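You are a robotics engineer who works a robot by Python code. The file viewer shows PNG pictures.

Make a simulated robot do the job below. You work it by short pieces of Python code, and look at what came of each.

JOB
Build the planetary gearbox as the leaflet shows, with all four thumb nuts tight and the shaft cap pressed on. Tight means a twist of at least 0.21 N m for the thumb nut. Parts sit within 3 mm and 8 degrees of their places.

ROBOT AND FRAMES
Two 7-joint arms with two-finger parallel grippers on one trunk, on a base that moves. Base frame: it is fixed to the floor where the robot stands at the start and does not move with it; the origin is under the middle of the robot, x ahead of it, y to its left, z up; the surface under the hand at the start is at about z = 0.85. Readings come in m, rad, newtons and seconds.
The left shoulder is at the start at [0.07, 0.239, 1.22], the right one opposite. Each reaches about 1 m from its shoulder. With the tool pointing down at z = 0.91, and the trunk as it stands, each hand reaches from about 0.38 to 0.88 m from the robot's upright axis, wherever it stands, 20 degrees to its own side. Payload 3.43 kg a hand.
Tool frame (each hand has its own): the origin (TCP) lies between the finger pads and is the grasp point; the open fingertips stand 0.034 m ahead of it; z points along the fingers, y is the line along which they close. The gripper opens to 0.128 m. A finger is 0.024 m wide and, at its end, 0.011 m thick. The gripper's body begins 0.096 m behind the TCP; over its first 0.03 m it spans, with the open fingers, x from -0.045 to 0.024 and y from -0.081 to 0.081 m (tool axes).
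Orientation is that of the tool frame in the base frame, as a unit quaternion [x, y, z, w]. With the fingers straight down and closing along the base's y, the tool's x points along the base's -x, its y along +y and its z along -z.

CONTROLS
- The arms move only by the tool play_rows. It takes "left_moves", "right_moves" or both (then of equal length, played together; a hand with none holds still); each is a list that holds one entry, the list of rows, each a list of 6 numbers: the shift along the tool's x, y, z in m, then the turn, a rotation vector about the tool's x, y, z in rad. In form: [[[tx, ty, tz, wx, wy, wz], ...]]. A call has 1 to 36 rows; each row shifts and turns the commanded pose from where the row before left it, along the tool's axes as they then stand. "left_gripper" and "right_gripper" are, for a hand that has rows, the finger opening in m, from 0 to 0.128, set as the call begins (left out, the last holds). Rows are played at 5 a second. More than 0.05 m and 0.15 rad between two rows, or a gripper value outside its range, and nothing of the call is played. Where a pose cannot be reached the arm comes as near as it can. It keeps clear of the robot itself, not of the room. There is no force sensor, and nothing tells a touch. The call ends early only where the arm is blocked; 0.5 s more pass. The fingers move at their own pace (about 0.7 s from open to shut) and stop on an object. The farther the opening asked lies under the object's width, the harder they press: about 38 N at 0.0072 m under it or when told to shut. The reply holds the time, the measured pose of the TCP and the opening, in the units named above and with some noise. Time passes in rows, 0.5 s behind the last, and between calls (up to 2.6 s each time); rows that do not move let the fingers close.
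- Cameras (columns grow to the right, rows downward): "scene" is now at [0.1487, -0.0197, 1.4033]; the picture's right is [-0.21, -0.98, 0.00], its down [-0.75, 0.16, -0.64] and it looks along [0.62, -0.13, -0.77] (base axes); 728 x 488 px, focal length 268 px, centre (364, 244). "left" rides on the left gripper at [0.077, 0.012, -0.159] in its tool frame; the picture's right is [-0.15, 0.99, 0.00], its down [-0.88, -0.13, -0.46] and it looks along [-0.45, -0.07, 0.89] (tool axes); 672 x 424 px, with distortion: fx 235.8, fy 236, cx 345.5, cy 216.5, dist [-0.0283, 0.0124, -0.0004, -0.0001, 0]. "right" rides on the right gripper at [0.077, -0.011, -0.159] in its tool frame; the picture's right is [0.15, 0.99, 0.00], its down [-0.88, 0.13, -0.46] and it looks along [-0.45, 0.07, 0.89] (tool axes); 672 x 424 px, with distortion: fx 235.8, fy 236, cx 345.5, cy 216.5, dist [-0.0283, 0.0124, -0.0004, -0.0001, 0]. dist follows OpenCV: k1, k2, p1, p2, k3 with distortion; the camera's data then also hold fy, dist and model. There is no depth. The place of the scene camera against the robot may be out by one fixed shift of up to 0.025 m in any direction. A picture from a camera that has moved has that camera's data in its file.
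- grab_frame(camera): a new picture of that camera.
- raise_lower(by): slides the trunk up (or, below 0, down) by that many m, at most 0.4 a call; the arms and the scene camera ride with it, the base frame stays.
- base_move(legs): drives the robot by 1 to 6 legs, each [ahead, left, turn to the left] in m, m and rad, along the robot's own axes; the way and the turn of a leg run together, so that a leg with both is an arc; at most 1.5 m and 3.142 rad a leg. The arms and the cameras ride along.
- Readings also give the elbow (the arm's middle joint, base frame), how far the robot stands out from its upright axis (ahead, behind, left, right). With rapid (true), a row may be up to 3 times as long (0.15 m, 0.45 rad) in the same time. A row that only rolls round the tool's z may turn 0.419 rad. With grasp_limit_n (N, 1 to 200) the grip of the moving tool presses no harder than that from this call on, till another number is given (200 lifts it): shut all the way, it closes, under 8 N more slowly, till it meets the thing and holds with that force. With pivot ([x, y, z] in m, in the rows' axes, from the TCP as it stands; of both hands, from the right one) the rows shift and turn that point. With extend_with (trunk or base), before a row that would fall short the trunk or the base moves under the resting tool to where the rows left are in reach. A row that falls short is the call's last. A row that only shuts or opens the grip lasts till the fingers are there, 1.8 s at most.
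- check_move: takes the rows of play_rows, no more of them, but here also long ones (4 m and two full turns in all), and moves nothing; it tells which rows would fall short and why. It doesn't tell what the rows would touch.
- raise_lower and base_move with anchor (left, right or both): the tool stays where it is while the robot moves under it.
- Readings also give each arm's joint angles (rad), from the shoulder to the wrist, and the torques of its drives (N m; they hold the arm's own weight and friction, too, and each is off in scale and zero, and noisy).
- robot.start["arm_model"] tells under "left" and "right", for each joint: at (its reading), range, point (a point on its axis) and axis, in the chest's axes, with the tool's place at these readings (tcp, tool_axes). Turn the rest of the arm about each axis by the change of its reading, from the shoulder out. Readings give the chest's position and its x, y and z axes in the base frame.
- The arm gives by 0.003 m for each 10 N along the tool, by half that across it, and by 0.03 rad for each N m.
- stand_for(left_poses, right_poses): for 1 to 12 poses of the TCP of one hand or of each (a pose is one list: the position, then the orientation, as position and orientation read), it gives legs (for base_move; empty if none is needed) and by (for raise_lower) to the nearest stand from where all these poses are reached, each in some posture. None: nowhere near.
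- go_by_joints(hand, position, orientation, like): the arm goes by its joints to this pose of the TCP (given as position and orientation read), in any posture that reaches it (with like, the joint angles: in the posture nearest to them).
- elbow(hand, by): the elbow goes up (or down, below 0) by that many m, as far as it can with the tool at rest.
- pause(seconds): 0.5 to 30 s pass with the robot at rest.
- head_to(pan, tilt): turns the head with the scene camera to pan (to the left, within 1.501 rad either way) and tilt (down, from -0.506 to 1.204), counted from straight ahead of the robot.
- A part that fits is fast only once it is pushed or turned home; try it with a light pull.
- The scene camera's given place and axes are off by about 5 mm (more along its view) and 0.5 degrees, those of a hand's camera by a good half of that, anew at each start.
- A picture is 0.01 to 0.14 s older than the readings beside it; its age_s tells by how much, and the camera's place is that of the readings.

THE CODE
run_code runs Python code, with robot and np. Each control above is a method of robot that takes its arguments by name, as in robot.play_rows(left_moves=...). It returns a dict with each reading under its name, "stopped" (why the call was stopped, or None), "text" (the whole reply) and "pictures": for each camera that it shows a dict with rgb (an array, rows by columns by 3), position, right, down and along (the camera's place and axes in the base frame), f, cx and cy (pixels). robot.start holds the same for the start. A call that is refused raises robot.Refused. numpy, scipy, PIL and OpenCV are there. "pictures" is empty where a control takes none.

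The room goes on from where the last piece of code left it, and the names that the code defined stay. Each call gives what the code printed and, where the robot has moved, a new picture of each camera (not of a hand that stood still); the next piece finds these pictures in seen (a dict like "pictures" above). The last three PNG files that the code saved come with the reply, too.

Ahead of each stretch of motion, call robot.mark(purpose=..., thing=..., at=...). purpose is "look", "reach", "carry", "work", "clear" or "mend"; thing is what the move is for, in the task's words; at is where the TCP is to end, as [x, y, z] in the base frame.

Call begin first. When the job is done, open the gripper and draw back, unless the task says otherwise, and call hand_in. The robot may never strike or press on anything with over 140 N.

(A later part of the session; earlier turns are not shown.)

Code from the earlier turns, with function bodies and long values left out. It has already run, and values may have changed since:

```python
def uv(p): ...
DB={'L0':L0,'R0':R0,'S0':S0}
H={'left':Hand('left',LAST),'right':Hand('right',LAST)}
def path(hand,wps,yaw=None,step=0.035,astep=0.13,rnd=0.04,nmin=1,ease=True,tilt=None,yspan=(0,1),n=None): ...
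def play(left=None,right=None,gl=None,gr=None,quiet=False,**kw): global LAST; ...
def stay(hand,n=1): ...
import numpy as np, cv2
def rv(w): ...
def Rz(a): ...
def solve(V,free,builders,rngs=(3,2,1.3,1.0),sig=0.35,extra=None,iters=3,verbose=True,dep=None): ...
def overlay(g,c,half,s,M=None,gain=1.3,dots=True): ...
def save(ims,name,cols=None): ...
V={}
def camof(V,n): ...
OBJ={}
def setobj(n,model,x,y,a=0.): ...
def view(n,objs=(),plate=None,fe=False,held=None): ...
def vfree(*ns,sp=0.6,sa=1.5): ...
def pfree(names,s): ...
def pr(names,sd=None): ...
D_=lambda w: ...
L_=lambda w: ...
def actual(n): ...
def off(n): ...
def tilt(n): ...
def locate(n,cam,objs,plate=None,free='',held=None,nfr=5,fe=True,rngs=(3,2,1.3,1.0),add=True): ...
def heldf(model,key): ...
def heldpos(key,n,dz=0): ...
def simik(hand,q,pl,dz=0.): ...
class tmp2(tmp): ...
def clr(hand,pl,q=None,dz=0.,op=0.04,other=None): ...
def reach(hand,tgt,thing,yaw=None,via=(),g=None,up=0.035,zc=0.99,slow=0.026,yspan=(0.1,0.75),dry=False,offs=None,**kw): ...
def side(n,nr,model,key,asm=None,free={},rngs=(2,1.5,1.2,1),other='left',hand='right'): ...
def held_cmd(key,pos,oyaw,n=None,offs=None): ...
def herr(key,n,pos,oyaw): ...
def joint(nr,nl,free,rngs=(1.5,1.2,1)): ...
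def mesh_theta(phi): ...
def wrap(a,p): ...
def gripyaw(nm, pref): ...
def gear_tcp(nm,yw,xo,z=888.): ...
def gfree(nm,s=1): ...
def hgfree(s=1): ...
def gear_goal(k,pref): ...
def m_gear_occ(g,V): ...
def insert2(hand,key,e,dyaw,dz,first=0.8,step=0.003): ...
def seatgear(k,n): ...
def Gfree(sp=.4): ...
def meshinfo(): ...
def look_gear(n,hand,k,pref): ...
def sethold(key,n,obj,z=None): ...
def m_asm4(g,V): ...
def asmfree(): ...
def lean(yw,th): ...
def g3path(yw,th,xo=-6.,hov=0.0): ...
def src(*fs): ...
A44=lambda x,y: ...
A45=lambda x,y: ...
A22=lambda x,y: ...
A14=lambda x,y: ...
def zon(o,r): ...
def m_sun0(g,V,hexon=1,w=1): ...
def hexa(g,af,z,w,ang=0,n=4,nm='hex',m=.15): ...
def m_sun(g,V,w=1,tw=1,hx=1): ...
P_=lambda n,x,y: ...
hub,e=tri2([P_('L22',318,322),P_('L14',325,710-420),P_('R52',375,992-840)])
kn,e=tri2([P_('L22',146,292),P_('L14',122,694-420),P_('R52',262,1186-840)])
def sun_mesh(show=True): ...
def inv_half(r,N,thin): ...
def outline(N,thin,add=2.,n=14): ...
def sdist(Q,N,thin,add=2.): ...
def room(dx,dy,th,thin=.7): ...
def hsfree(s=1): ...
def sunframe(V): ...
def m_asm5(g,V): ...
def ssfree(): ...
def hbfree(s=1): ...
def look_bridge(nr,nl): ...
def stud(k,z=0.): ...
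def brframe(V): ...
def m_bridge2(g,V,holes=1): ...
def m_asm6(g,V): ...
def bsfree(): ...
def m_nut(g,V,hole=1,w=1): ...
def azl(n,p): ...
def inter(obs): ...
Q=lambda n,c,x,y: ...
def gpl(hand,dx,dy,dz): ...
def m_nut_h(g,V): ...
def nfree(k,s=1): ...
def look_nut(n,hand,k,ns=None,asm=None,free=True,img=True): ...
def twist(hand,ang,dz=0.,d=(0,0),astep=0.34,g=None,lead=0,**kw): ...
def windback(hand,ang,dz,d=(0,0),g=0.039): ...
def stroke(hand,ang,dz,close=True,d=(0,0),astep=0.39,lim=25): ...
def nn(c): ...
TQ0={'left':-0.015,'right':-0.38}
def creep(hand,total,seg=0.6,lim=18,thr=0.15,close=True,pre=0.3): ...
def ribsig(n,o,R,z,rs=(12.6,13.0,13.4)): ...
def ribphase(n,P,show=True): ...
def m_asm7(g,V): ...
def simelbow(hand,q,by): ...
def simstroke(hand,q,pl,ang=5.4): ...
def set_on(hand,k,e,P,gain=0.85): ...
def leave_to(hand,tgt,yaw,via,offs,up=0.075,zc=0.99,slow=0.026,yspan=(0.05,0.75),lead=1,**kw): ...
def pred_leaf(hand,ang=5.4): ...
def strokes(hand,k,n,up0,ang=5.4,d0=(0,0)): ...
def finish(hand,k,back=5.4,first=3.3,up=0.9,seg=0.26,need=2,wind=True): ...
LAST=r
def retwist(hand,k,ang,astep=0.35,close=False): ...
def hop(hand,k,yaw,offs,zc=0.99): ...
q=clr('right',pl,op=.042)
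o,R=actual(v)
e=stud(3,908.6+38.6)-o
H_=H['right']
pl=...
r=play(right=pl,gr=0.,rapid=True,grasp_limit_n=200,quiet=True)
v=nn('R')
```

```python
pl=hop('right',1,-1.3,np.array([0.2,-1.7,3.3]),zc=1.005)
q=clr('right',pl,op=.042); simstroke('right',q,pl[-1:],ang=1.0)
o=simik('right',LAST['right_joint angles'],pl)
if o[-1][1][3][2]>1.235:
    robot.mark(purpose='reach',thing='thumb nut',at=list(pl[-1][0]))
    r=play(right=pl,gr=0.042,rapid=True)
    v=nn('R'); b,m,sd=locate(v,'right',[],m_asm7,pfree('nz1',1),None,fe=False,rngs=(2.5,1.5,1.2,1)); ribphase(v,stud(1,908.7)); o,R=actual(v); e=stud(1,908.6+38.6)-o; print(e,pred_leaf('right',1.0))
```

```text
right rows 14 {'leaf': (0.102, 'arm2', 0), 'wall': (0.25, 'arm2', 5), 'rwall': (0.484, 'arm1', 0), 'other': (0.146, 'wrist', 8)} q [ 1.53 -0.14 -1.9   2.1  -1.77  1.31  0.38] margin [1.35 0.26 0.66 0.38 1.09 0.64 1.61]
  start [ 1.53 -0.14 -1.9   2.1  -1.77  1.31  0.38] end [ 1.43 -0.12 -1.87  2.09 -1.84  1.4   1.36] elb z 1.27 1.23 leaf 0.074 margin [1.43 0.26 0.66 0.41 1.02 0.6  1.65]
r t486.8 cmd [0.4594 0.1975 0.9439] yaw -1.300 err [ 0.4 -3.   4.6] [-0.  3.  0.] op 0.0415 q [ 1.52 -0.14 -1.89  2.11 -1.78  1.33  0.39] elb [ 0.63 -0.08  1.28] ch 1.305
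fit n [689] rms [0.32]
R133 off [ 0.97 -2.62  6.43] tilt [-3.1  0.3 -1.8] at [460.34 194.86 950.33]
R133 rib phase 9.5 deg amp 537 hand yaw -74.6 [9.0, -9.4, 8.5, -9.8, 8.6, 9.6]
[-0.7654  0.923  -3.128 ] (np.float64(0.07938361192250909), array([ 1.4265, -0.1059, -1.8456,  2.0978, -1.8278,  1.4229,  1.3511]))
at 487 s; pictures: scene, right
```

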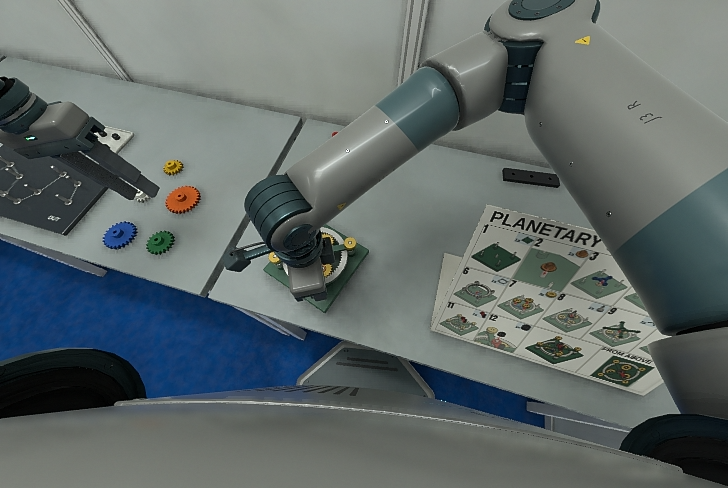

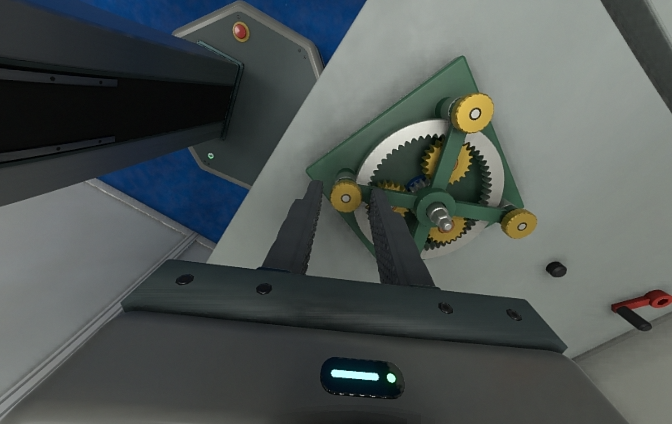

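```python
robot.mark(purpose='work',thing='thumb nut',at=list(H['right'].p+[0,0,-0.003]))
pl=path('right',[H_.p+np.array([-.6,.8,-2.8])*1e-3],n=1)*5
with tmp2('right',pl[-1]): pl=pl+twist('right',0.3,0,astep=0.3)
r=play(right=pl,gr=0.,rapid=True,grasp_limit_n=200,quiet=True); print('tq %.2f'%(r['right_joint torques'][6]-TQ0['right']),r['right_opening'])
v=nn('R'); b,m,sd=locate(v,'right',[],m_asm7,pfree('nz1',1),None,fe=False,rngs=(2.5,1.5,1.2,1)); ribphase(v,stud(1,908.7))
ph=retwist('right',1,0.62,astep=0.31)
```

```text
tq 0.32 0.0262
fit n [737] rms [0.33]
R134 off [ 0.71 -1.19  8.03] tilt [ 0.4 -0.9 19.7] at [459.49 197.09 949.13]
R134 rib phase 8.4 deg amp 391 hand yaw -90.5 [8.7, 9.9, -10.0, 6.8, 7.2, 7.2]
fit n [820] rms [0.33]
R135 off [ 1.26 -1.74  6.85] tilt [-0.8 -5.4 12. ] at [460.04 196.55 947.95]
R135 rib phase 5.5 deg amp 505 hand yaw -126.5 [7.1, 4.7, 4.1, 6.0, 6.0, 5.4]
tq 0.16 op 0.0267 j7 1.293 None
at 490 s; pictures: scene, right
```

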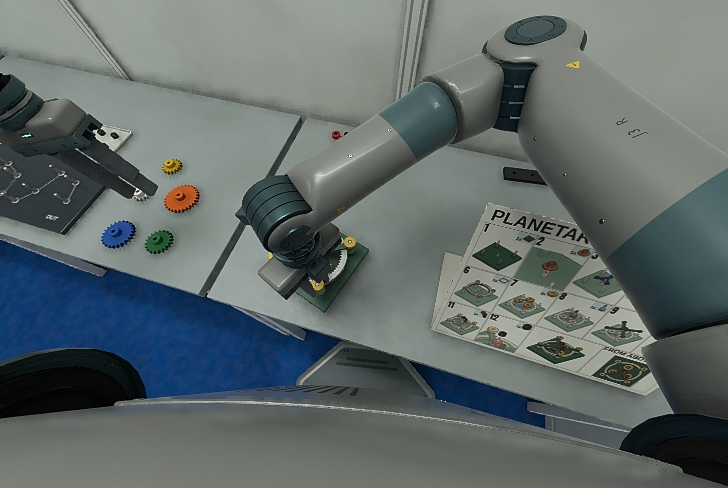

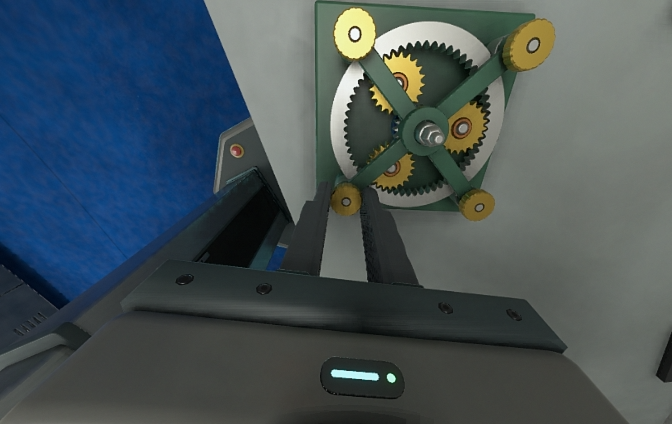

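```python
setobj('ck',None,hub[0],hub[1],np.arctan2(*(kn-hub)[1::-1]))
V.update(kR=15.,kH=11.,kw=6.,kT=7.,kL=47.6,kr=7.8,kZ=34.,kh=6.2,kE=54.,kB=0.)
R_=lambda w:(w,'red')
def m_crank(g,V,hexw=1):
    g.cyl(0,0,V['kR'],0,V['kH'],hole=V['kh'],top=R_(.8),bot=R_(.3),sil=R_(.4),hw=0,n=32,nm='hub')
    hexa(g,V['kh'],V['kH'],(hexw,'nred') if hexw else 0,ang=np.pi/6,n=4,m=.12)
    w,T,E=V['kw'],V['kT'],V['kE']; g.box(V['kR']-2,E,-w,w,V['kB'],T)
    g.seg([V['kR'],-w,T],[E,-w,T],12,R_(.5),'arm'); g.seg([E,w,T],[V['kR'],w,T],12,R_(.5),'arm'); g.seg([E,-w,T],[E,w,T],4,R_(.3),'end')
    g.seg([V['kR'],-w,V['kB']],[E,-w,V['kB']],8,R_(.3),'armb'); g.seg([E,w,V['kB']],[V['kR'],w,V['kB']],8,R_(.3),'armb')
    g.cyl(V['kL'],0,V['kr'],T,V['kZ'],top=0,bot=0,sil=D_(1),ns=10,nm='knob')
    c=(g.cam.o-g.o)@g.R; az=np.arctan2(c[1],c[0]-V['kL']); g.circ(V['kL'],0,V['kZ'],V['kr']-.3,12,D_(.5),a0=az+np.pi/2,a1=az+3*np.pi/2,nm='ktop'); g.circ(V['kL'],0,T,V['kr'],8,D_(.5),a0=az-1.2,a1=az+1.2,nm='kbot')
OBJ['ck']=m_crank
cand=[]
for n in DB:
    if n[0]=='S' or n+'x' not in V: continue
    c=camof(V,n); U=c.proj([hub,kn]); 
    if ((hub-c.o)@c.R)[2]>0 and all(25<u[0]<650 and 20<u[1]<400 and DB[n]['mask'][int(u[1]),int(u[0])] for u in U): cand.append((round(np.linalg.norm(c.o-hub)),n))
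print(sorted(cand))
CV=['L22','L14','R100','R101','R61','R62','L61','R117','R52']
fr={**pfree('ckx cky',3),'cka':(V['cka'],60),**pfree('kR kH kw kT kL kr kZ kE',2),**pfree('kh',.5),**pfree('kB',1)}
sd,M=solve(V,fr,[view(n,['ck']) for n in CV],rngs=(5,3,2,1.3,1)); pr(list(fr),sd)
save([overlay(view(n,['ck'])(V),camof(V,n).proj((hub+kn)/2)[0],(45,36),7,M[i]) for i,n in enumerate(CV)],'a.png',3)
```

```text
[(251, 'L22'), (251, 'L23'), (295, 'L15'), (296, 'L14'), (300, 'R101'), (303, 'R100'), (329, 'L3'), (361, 'R62'), (362, 'R61'), (525, 'R52'), (681, 'L2'), (786, 'R2')]
fit n [106, 99, 108, 103, 103, 78, 112, 128, 135] rms [0.57, 0.39, 0.27, 0.45, 0.54, 0.58, 0.57, 0.4, 0.48]
ckx=959.54(0.06) cky=208.98(0.05) cka=-2255.30(1.03) kR=12.80(0.03) kH=10.02(0.06) kw=6.84(0.07) kT=6.54(0.09) kL=46.86(0.09) kr=7.65(0.03) kZ=37.07(0.10) kE=57.22(0.30) kh=5.91(0.04) kB=0.58(0.23)
at 490 s; pictures: a.png
```

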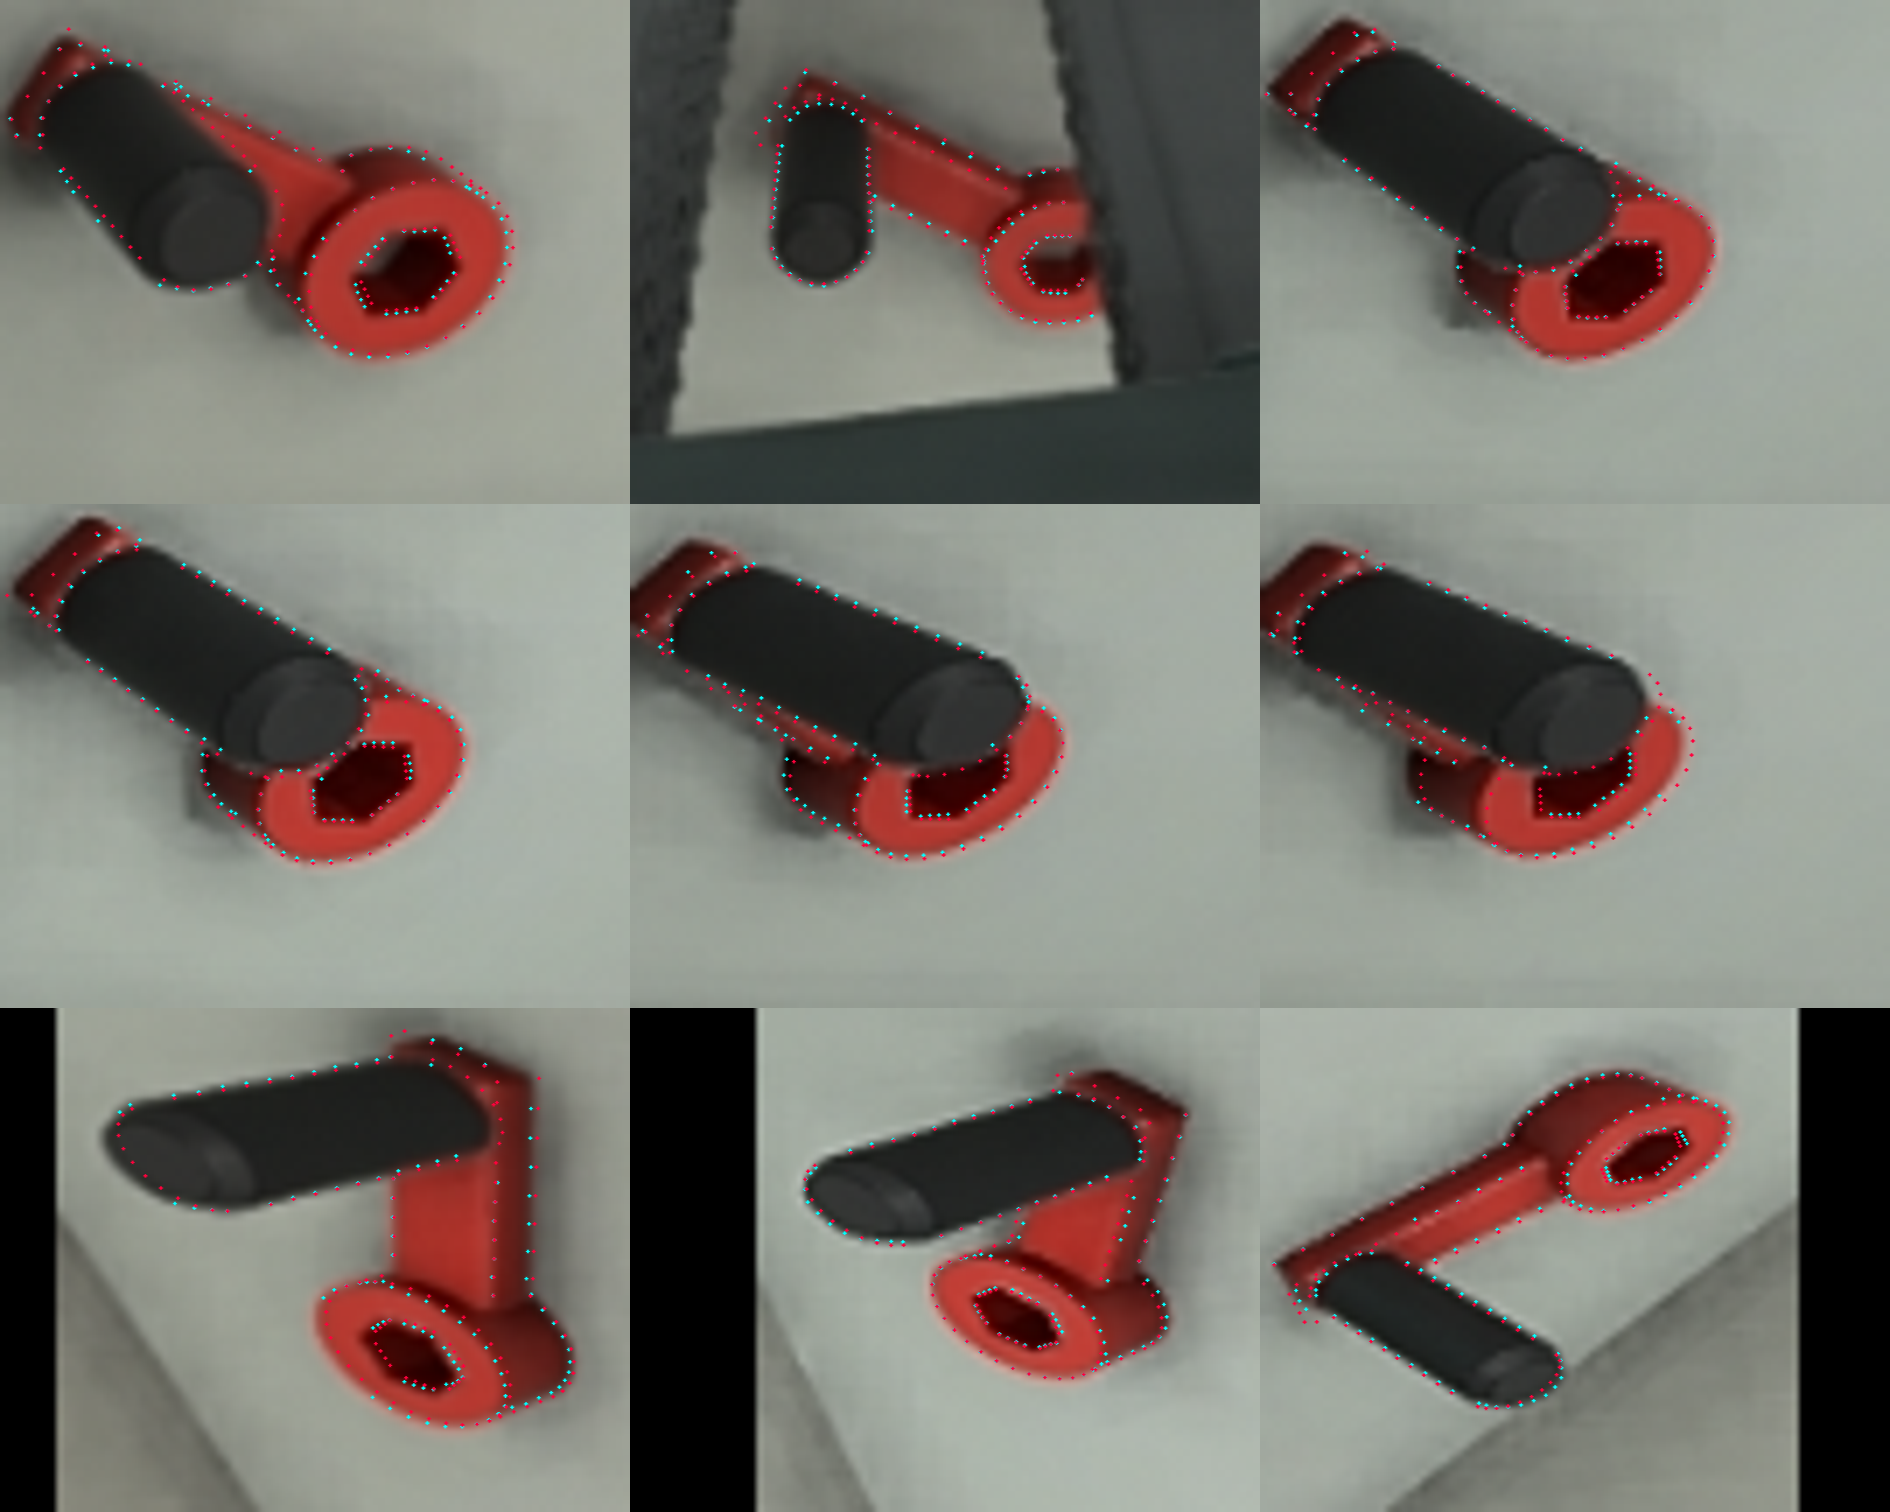

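```python
KN=np.array([V['ckx'],V['cky'],850.])+Rz(V['cka']*1e-3)@[V['kL'],0,0]; print(KN,uv(KN*1e-3))
cur=H['right'].p.copy(); RP=np.array([0.71,-0.03,0.985])
plR=stay('right',1)+path('right',[cur+[0,0,0.075],[0.60,0.08,1.03],RP],yaw=0.1,step=0.04,rnd=0.05,yspan=(0.15,0.9),astep=0.26,tilt=rv([0.2,0,0]))
plL=stay('left',5)+reach('left',KN+[0,0,46.5],'crank',yaw=-0.5,via=[[0.80,0.36,1.03]],g=0.034,up=0.0,zc=0.99,slow=0.035,dry=True,offs=np.array([-1.5,0,1.5]),tilt=np.eye(3))
print(plR[-1][1][:,2])
q=clr('left',plL,op=.034,other=plR); clr('right',plR,op=.042,other=plL)
for dz in (0,0.06,0.1):
    with tmp2('left',plL[-1]): p2=path('left',[[0.93,0.17,1.02],[0.4935,0.2045,1.03],[0.4935,0.2045,0.972]],yaw=-1.14)
    o=simik('left',q,p2,dz); Q=np.array([x[0] for x in o]); print(dz,np.round(o[-1][0],2),'max j4 %.2f'%Q[:,3].max(),np.round(o[-1][1][3],2))
```

```text
[929.9122 172.6769 850.    ] [0.8626 0.3879]
left rows 21 {'leaf': (0.384, 'arm2', 20), 'wall': (0.024, 'wrist', 20), 'rwall': (0.946, 'body', 15), 'other': (0.044, 'arm2', 20)} q [ 1.38  0.16 -1.72  0.75 -1.57  1.32 -2.99] margin [1.38 0.56 0.85 0.47 1.29 0.6  0.01]
[ 0.      0.1987 -0.9801]
left rows 26 {'leaf': (0.384, 'arm2', 25), 'wall': (0.024, 'wrist', 25), 'rwall': (0.946, 'body', 20), 'other': (0.149, 'arm1', 3)} q [ 1.38  0.16 -1.72  0.75 -1.57  1.32 -2.99] margin [1.37 0.56 0.85 0.46 1.29 0.6  0.01]
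right rows 17 {'leaf': (0.055, 'cam', 14), 'wall': (0.18, 'wrist', 16), 'rwall': (0.354, 'arm2', 16), 'other': (0.149, 'wrist', 3)} q [ 1.55  0.58 -1.78  1.86 -1.58  1.18 -2.02] margin [1.35 0.28 0.73 0.34 1.06 0.58 0.98]
0 [ 1.48  0.57 -1.84  2.53 -1.88  1.45 -2.24] max j4 2.56 [0.62 0.52 1.26]
0.06 [ 1.37  0.57 -1.94  2.47 -2.05  1.42 -2.27] max j4 2.51 [0.61 0.52 1.27]
0.1 [ 1.31  0.56 -1.99  2.4  -2.15  1.38 -2.29] max j4 2.46 [0.6  0.51 1.29]
at 490 s; pictures: none, as the robot has not moved
```

```python
plL=stay('left',4)+reach('left',KN+[0,0,46.5],'crank',yaw=-0.22,via=[[0.80,0.36,1.03]],g=0.034,up=0.0,zc=0.99,slow=0.035,dry=True,offs=np.array([-1.5,0,1.5]),tilt=np.eye(3))
clr('left',plL,op=.034,other=plR)
robot.mark(purpose='reach',thing='crank',at=list(plL[-1][0]))
r=play(left=plL,right=plR,gl=0.034,gr=0.042,rapid=True)
nl=nn('L'); b,m,sd=locate(nl,'left',['ck','cap'],None,{},None); sethold('hk',nl,'ck'); o,R=actual(nl); kt=(KN+[0,0,20]-o)@R; print('knob in tool',kt)
save([overlay(b(V),camof(V,nl).proj((hub+kn)/2)[0],(80,60),8,m)],'a.png')
```

```text
left rows 21 {'leaf': (0.378, 'cam', 16), 'wall': (0.024, 'wrist', 20), 'rwall': (0.952, 'body', 15), 'other': (0.044, 'arm2', 20)} q [ 1.39  0.16 -1.72  0.75 -1.57  1.31 -2.71] margin [1.38 0.56 0.84 0.47 1.3  0.6  0.29]
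left rows 25 {'leaf': (0.378, 'cam', 20), 'wall': (0.024, 'wrist', 24), 'rwall': (0.952, 'body', 19), 'other': (0.149, 'arm1', 3)} q [ 1.39  0.16 -1.72  0.75 -1.57  1.31 -2.71] margin [1.37 0.56 0.84 0.46 1.3  0.6  0.29]
l t496.4 cmd [0.9314 0.1727 0.895 ] yaw -0.220 err [-2.3 -1.9 -0.2] [-1.  6. -2.] op 0.0337 q [ 1.37  0.19 -1.7   0.8  -1.6   1.32 -2.68] elb [0.65 0.35 1.22] ch 1.308
r t496.4 cmd [ 0.71  -0.03   0.985] yaw 0.100 err [ 0.2 -3.4  5.6] [-4.  4. -5.] op 0.0418 q [ 1.54  0.59 -1.76  1.88 -1.6   1.2  -2.  ] elb [ 0.57 -0.38  1.29] ch 1.308
fit n [131] rms [0.4]
L91 off [-1.72 -2.37  0.94] tilt [-1.9  5.8 -2.6] at [929.7  170.3  895.94]
hk [-20.8063  44.4548  45.8283] tilt in hand [ 3.1 -5.2]
knob in tool [ 0.1786  2.4442 25.9376]
at 496 s; pictures: scene, right, left, a.png
```

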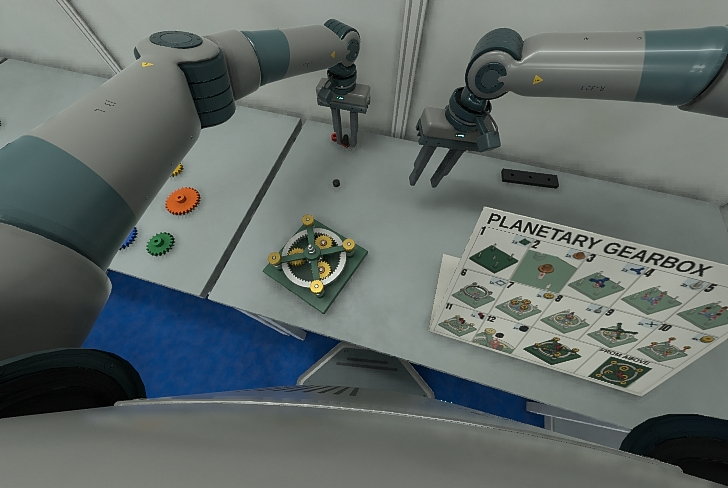

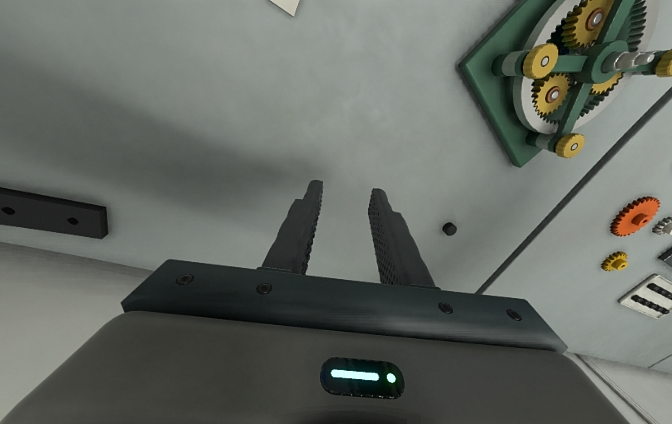

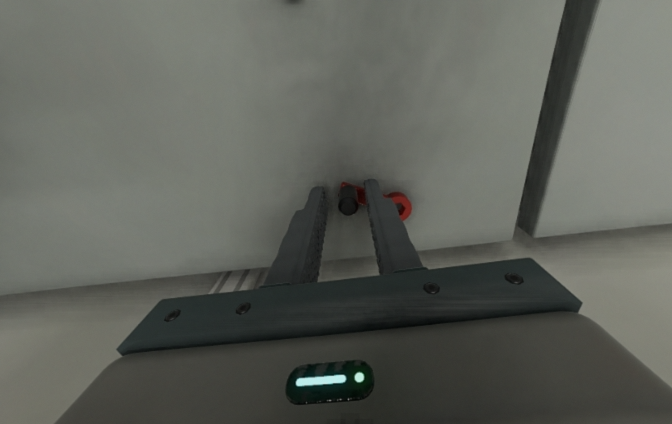

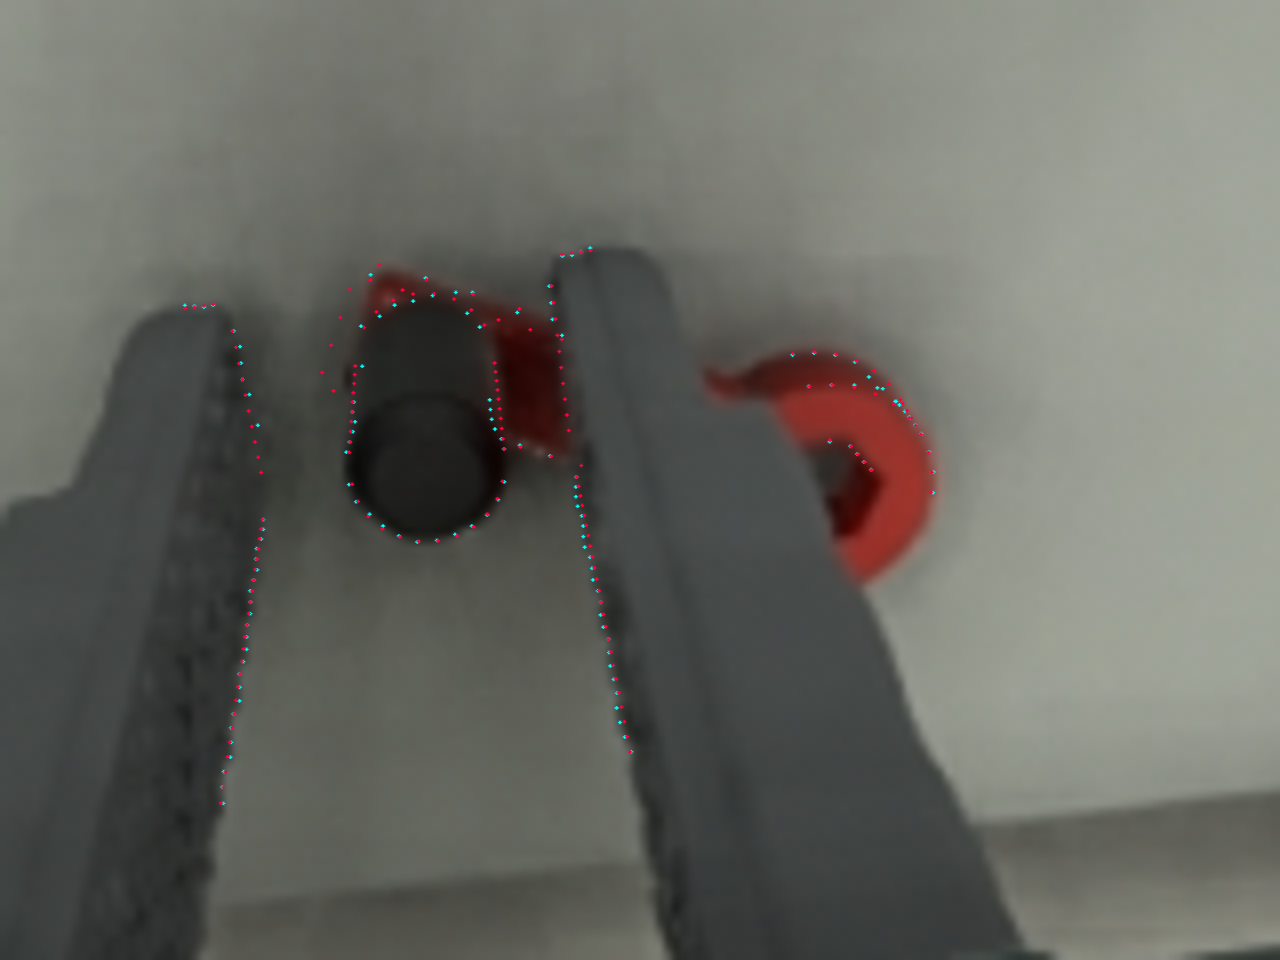

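```python
r=play(left=gpl('left',0,1.7,0),gl=0.,grasp_limit_n=35)
V['kE']=56.; V['hky']-=2.44
hk=heldf(m_crank,'hk')
def hkfree(s=1): return {**pfree('hkx hky',s),'hkz':(V['hkz'],.6*s),'hka':(V['hka'],30*s),'hkq':(V['hkq'],8*s),'hkp':(0,4)}
nl=nn('L'); b,m,sd=locate(nl,'left',[],None,hkfree(),hk,fe=False); pr('hkx hky hkz hka hkp hkq',sd); print(heldpos('hk',nl))
save([overlay(b(V),camof(V,nl).proj((hub+kn)/2)[0],(80,60),8,m)],'a.png')
```

```text
l t497.3 cmd [0.9318 0.1743 0.895 ] yaw -0.220 err [-1.4 -0.4 -0.2] [-0. -4. -2.] op 0.0144 q [ 1.37  0.2  -1.7   0.82 -1.6   1.31 -2.67] elb [0.65 0.36 1.22] ch 1.308
fit n [77] rms [0.39]
L92 off [-2.03 -0.92  0.5 ] tilt [-1.5 -3.5 -2.2] at [929.76 173.41 895.5 ]
hkx=-20.19(0.22) hky=42.67(0.11) hkz=45.50(0.41) hka=-2013.46(5.20) hkp=2.78(3.64) hkq=-15.37(6.08)
[959.0147 210.5198 850.0421]
at 497 s; pictures: scene, left, a.png
```

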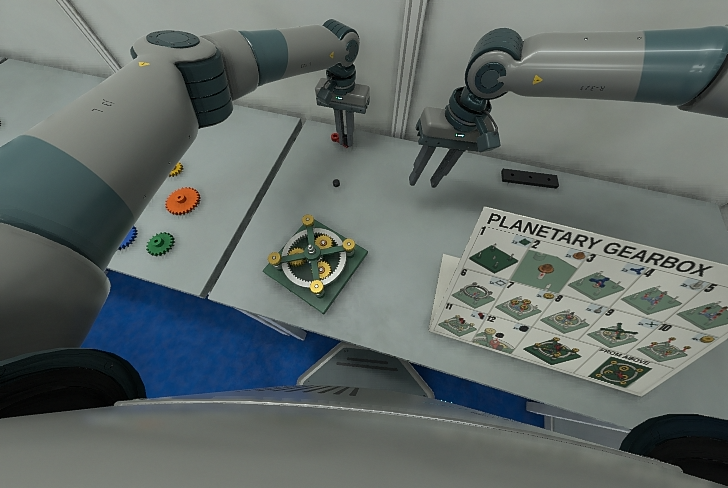

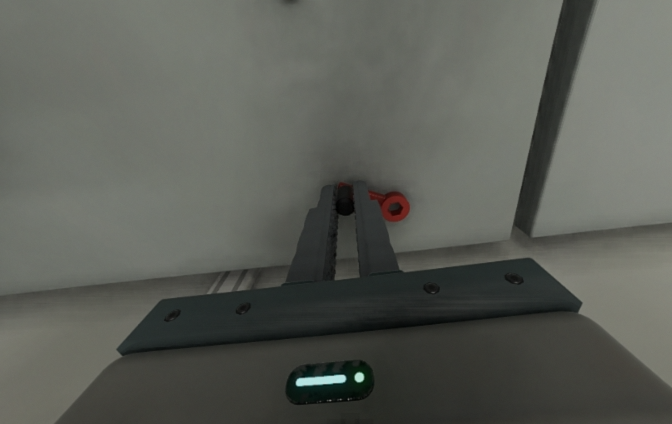

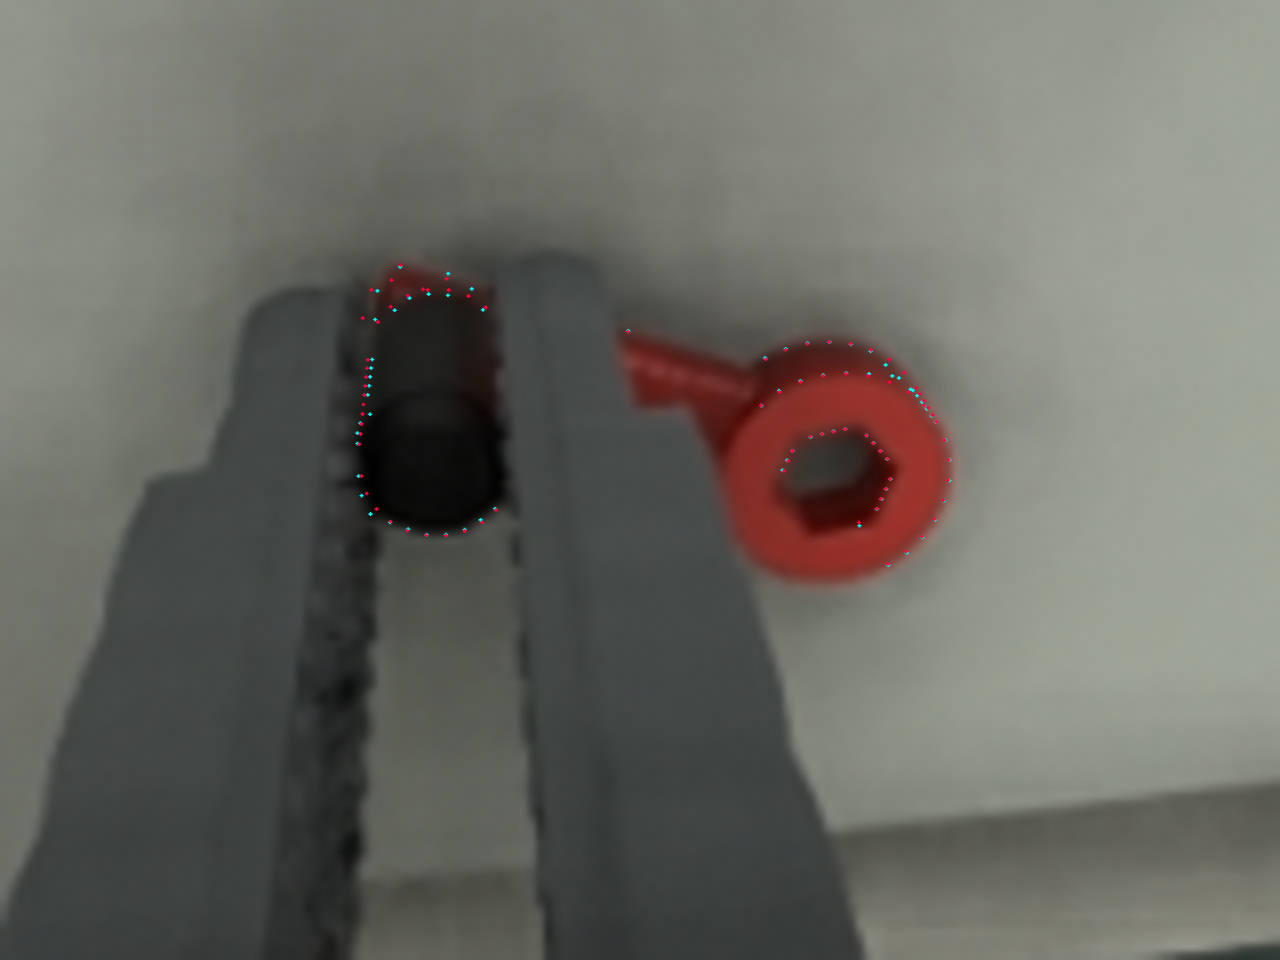

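```python
def m_asm8(g,V):
    m_asm7(g,V); g.frame(*sunframe(V),'ss:'); g.circ(0,0,V['spz'],V['sp2'],14,L_(.4),nm='pin')
V['sp2']=2.6; V['spz']=63.7
SVs=['R135','R134','R133','R130','R128','R127','R126','R125','R124','R114','R108']
bs=[view(n,[],m_asm8,False) for n in SVs]
fr={**ssfree(),**pfree('spz sp2',1),**{k:(V[k],1.) for k in ('nz0','nz1','nz2','nz3')},**asmfree()}
for n in SVs: fr.update(vfree(n,sp=.8,sa=1.8))
sd,M=solve(V,fr,bs,rngs=(2,1.3,1)); pr(list(ssfree())+['spz','sp2','nz0','nz1','nz2','nz3'],sd); sun_mesh()
o,R=sunframe(V); print('hex top',np.array(o)+R@[0,0,57],'pin top',np.array(o)+R@[0,0,V['spz']])
save([overlay(bs[i](V),camof(V,SVs[i]).proj([V['Px'],V['Py'],930.])[0],(30,30),10,M[i]) for i in (0,2,3,4,9,10)],'a.png',3)
robot.mark(purpose='carry',thing='crank',at=[0.4935,0.2045,0.973])
c0=LAST['chest position'][2]; r=robot.raise_lower(by=0.11); LAST=r; print(r['stopped'],r['chest position'][2]-c0,r['left_position'],r['right_position'],r['left_opening'],r['time_s'])
for h in ('left','right'): H[h].p=H[h].p+[0,0,0.11]; print(h,np.round((np.array(r[h+'_position'])-H[h].p)*1e3,1))
```

```text
fit n [839, 755, 695, 556, 725, 807, 864, 862, 788, 713, 800] rms [0.33, 0.32, 0.31, 0.33, 0.34, 0.35, 0.34, 0.35, 0.31, 0.32, 0.34]
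ssx=539.51(0.08) ssy=215.70(0.07) ssz=883.86(0.09) ssp=-1.76(1.51) ssq=-6.69(1.73) ssa=-451.17(3.24) spz=63.08(0.14) sp2=2.55(0.04) nz0=908.66(0.05) nz1=908.59(0.06) nz2=908.93(0.07) nz3=908.85(0.05)
sun tooth angles [-5.89 -5.93 -7.23] mean -6.35
hex top [539.1286 215.7991 940.8571] pin top [539.0879 215.8098 946.9351]
None 0.11219999999999986 [0.9312, 0.1726, 1.0041] [0.7105, -0.0331, 1.1] 0.0144 499.2
left [-0.6 -1.7 -0.9]
right [ 0.5 -3.1  5. ]
at 499 s; pictures: scene, right, left, a.png
```

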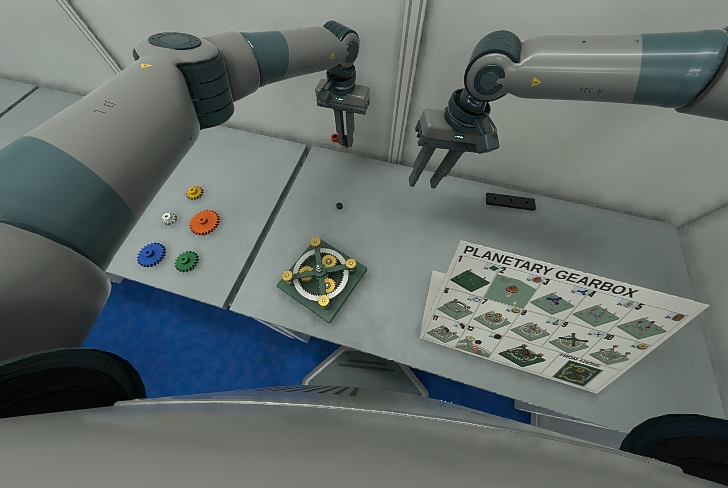

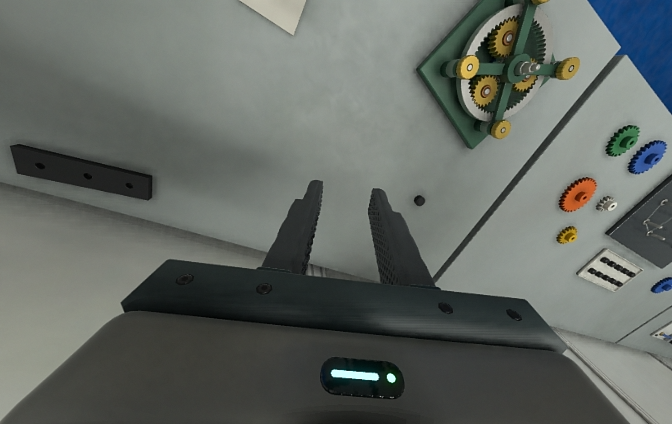

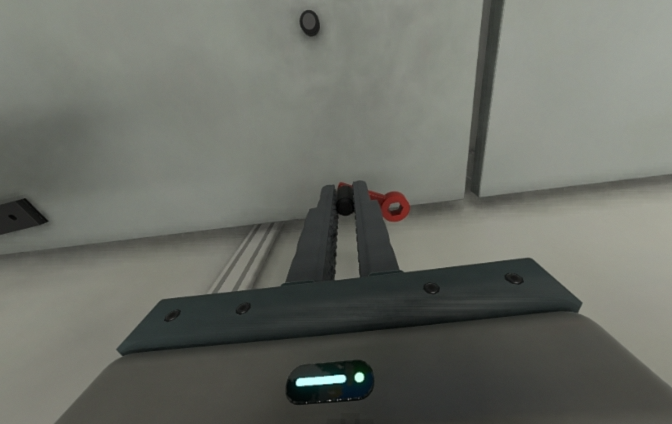

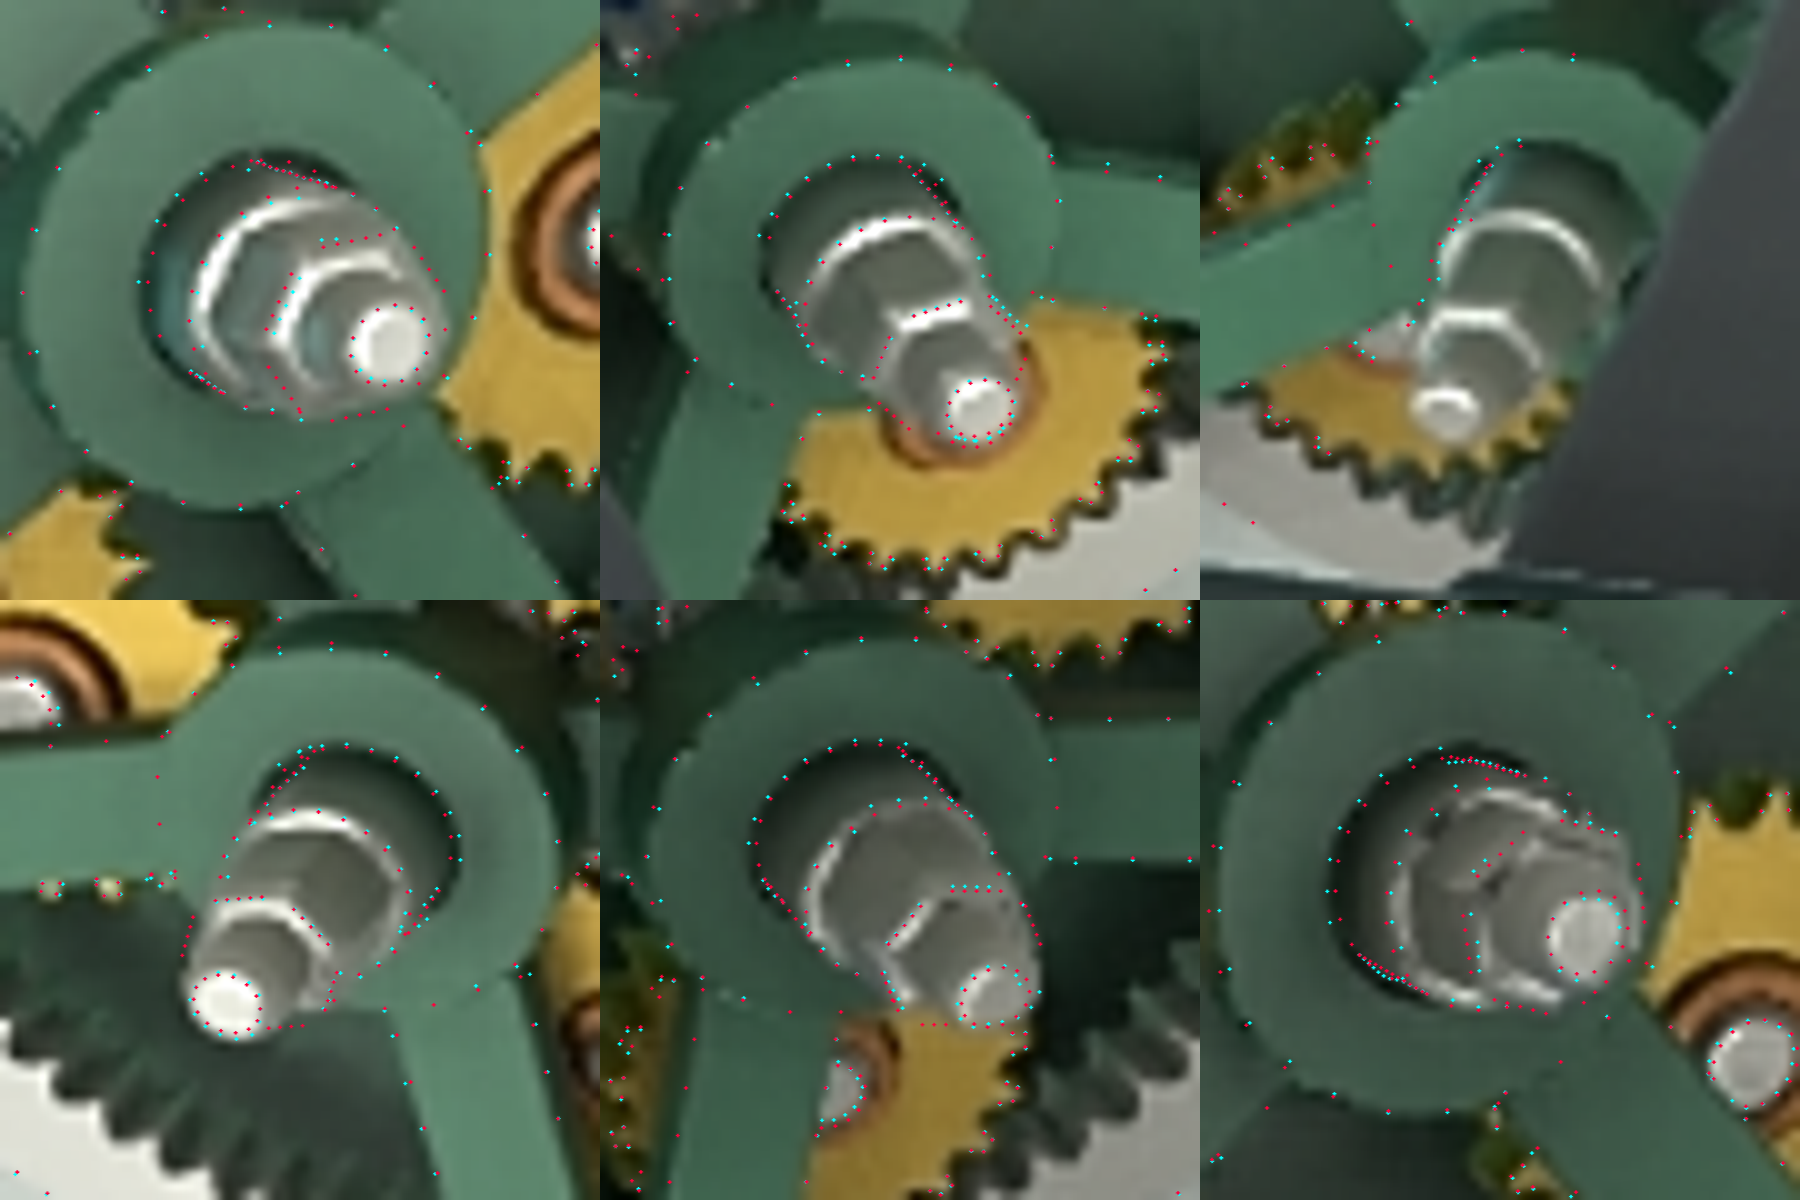

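```python
V['hkq']=0.; V['hkp']=0.
KOY=V['ssa']*1e-3+np.radians(40)-np.pi; KT=np.array([539.15,215.8,927.8])
p,yw,T=held_cmd('hk',[KT[0],KT[1],951.5],KOY,offs=np.array([-1.0,0,0.8])); print(p,yw)
pl=path('left',[[0.86,0.18,1.025],[p[0],p[1],1.025],p+[0,0,0.008]],yaw=yw,step=0.04,rnd=0.025,yspan=(0.15,0.8))
with tmp2('left',pl[-1]): pl+=path('left',[p],n=2,ease=False)
clr('left',pl,op=.015)
r=play(left=pl)
def look_crank(img=True,s=.6):
    nl,nr=nn('L'),nn('R')
    b,m,sd=locate(nl,'left',[],m_asm8,hkfree(s),hk,fe=False,rngs=(3,2,1.3,1))
    bb,m2,sd=side(nr,nl,m_crank,'hk',m_asm8,other='right',hand='left')
    sd,M=joint(nl,nr,hkfree(1)); pr('hkx hky hkz hka hkp hkq',sd); e,w=herr('hk',nl,KT,KOY); print(np.round(off(nl)*1e3,2),tilt(nl),LAST['left_joint torques'])
    if img: save([overlay(b(V),camof(V,nl).proj(KT+[-15,0,10])[0],(68,55),7,M[0],gain=1.6),overlay(bb(V),camof(V,nr).proj(KT+[-15,0,10])[0],(60,48),8,M[1],gain=1.5)],'a.png')
    return e,w
e,w=look_crank()
```

```text
[0.4944 0.2042 0.9962] -0.8811630410381892
left rows 17 {'leaf': (0.2, 'body', 10), 'wall': (0.031, 'wrist', 0), 'rwall': (0.873, 'body', 13), 'other': (0.08, 'body', 5)} q [ 1.29  0.58 -1.96  2.42 -2.14  1.41 -2.04] margin [1.55 0.66 0.6  0.07 0.72 0.58 0.42]
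l t503.9 cmd [0.4944 0.2042 0.9962] yaw -0.881 err [-2.7  0.2  2.1] [ 4.  0. -3.] op 0.0144 q [ 1.29  0.58 -1.96  2.43 -2.14  1.43 -2.02] elb [0.6  0.52 1.3 ] ch 1.418
fit n [679] rms [0.39]
L93 off [-2.64 -0.03  1.06] tilt [ 2.8  0.  -0.7] at [491.74 204.2  997.26]
fit n [918] rms [0.38]
fit n [682, 921] rms [0.39, 0.37]
hkx=-20.00(0.10) hky=42.62(0.08) hkz=45.75(0.14) hka=-2019.42(3.77) hkp=1.09(3.12) hkq=-0.32(5.25)
err [  1.77  -0.19 -23.73] rot mrad [-3.3  0.5  6.6]
[-2.58 -0.03  1.07] [ 2.8329  0.5364 -0.6925] [20.35, 2.87, 5.63, 4.21, 0.07, -0.03, -0.07]
at 504 s; pictures: scene, left, a.png
```

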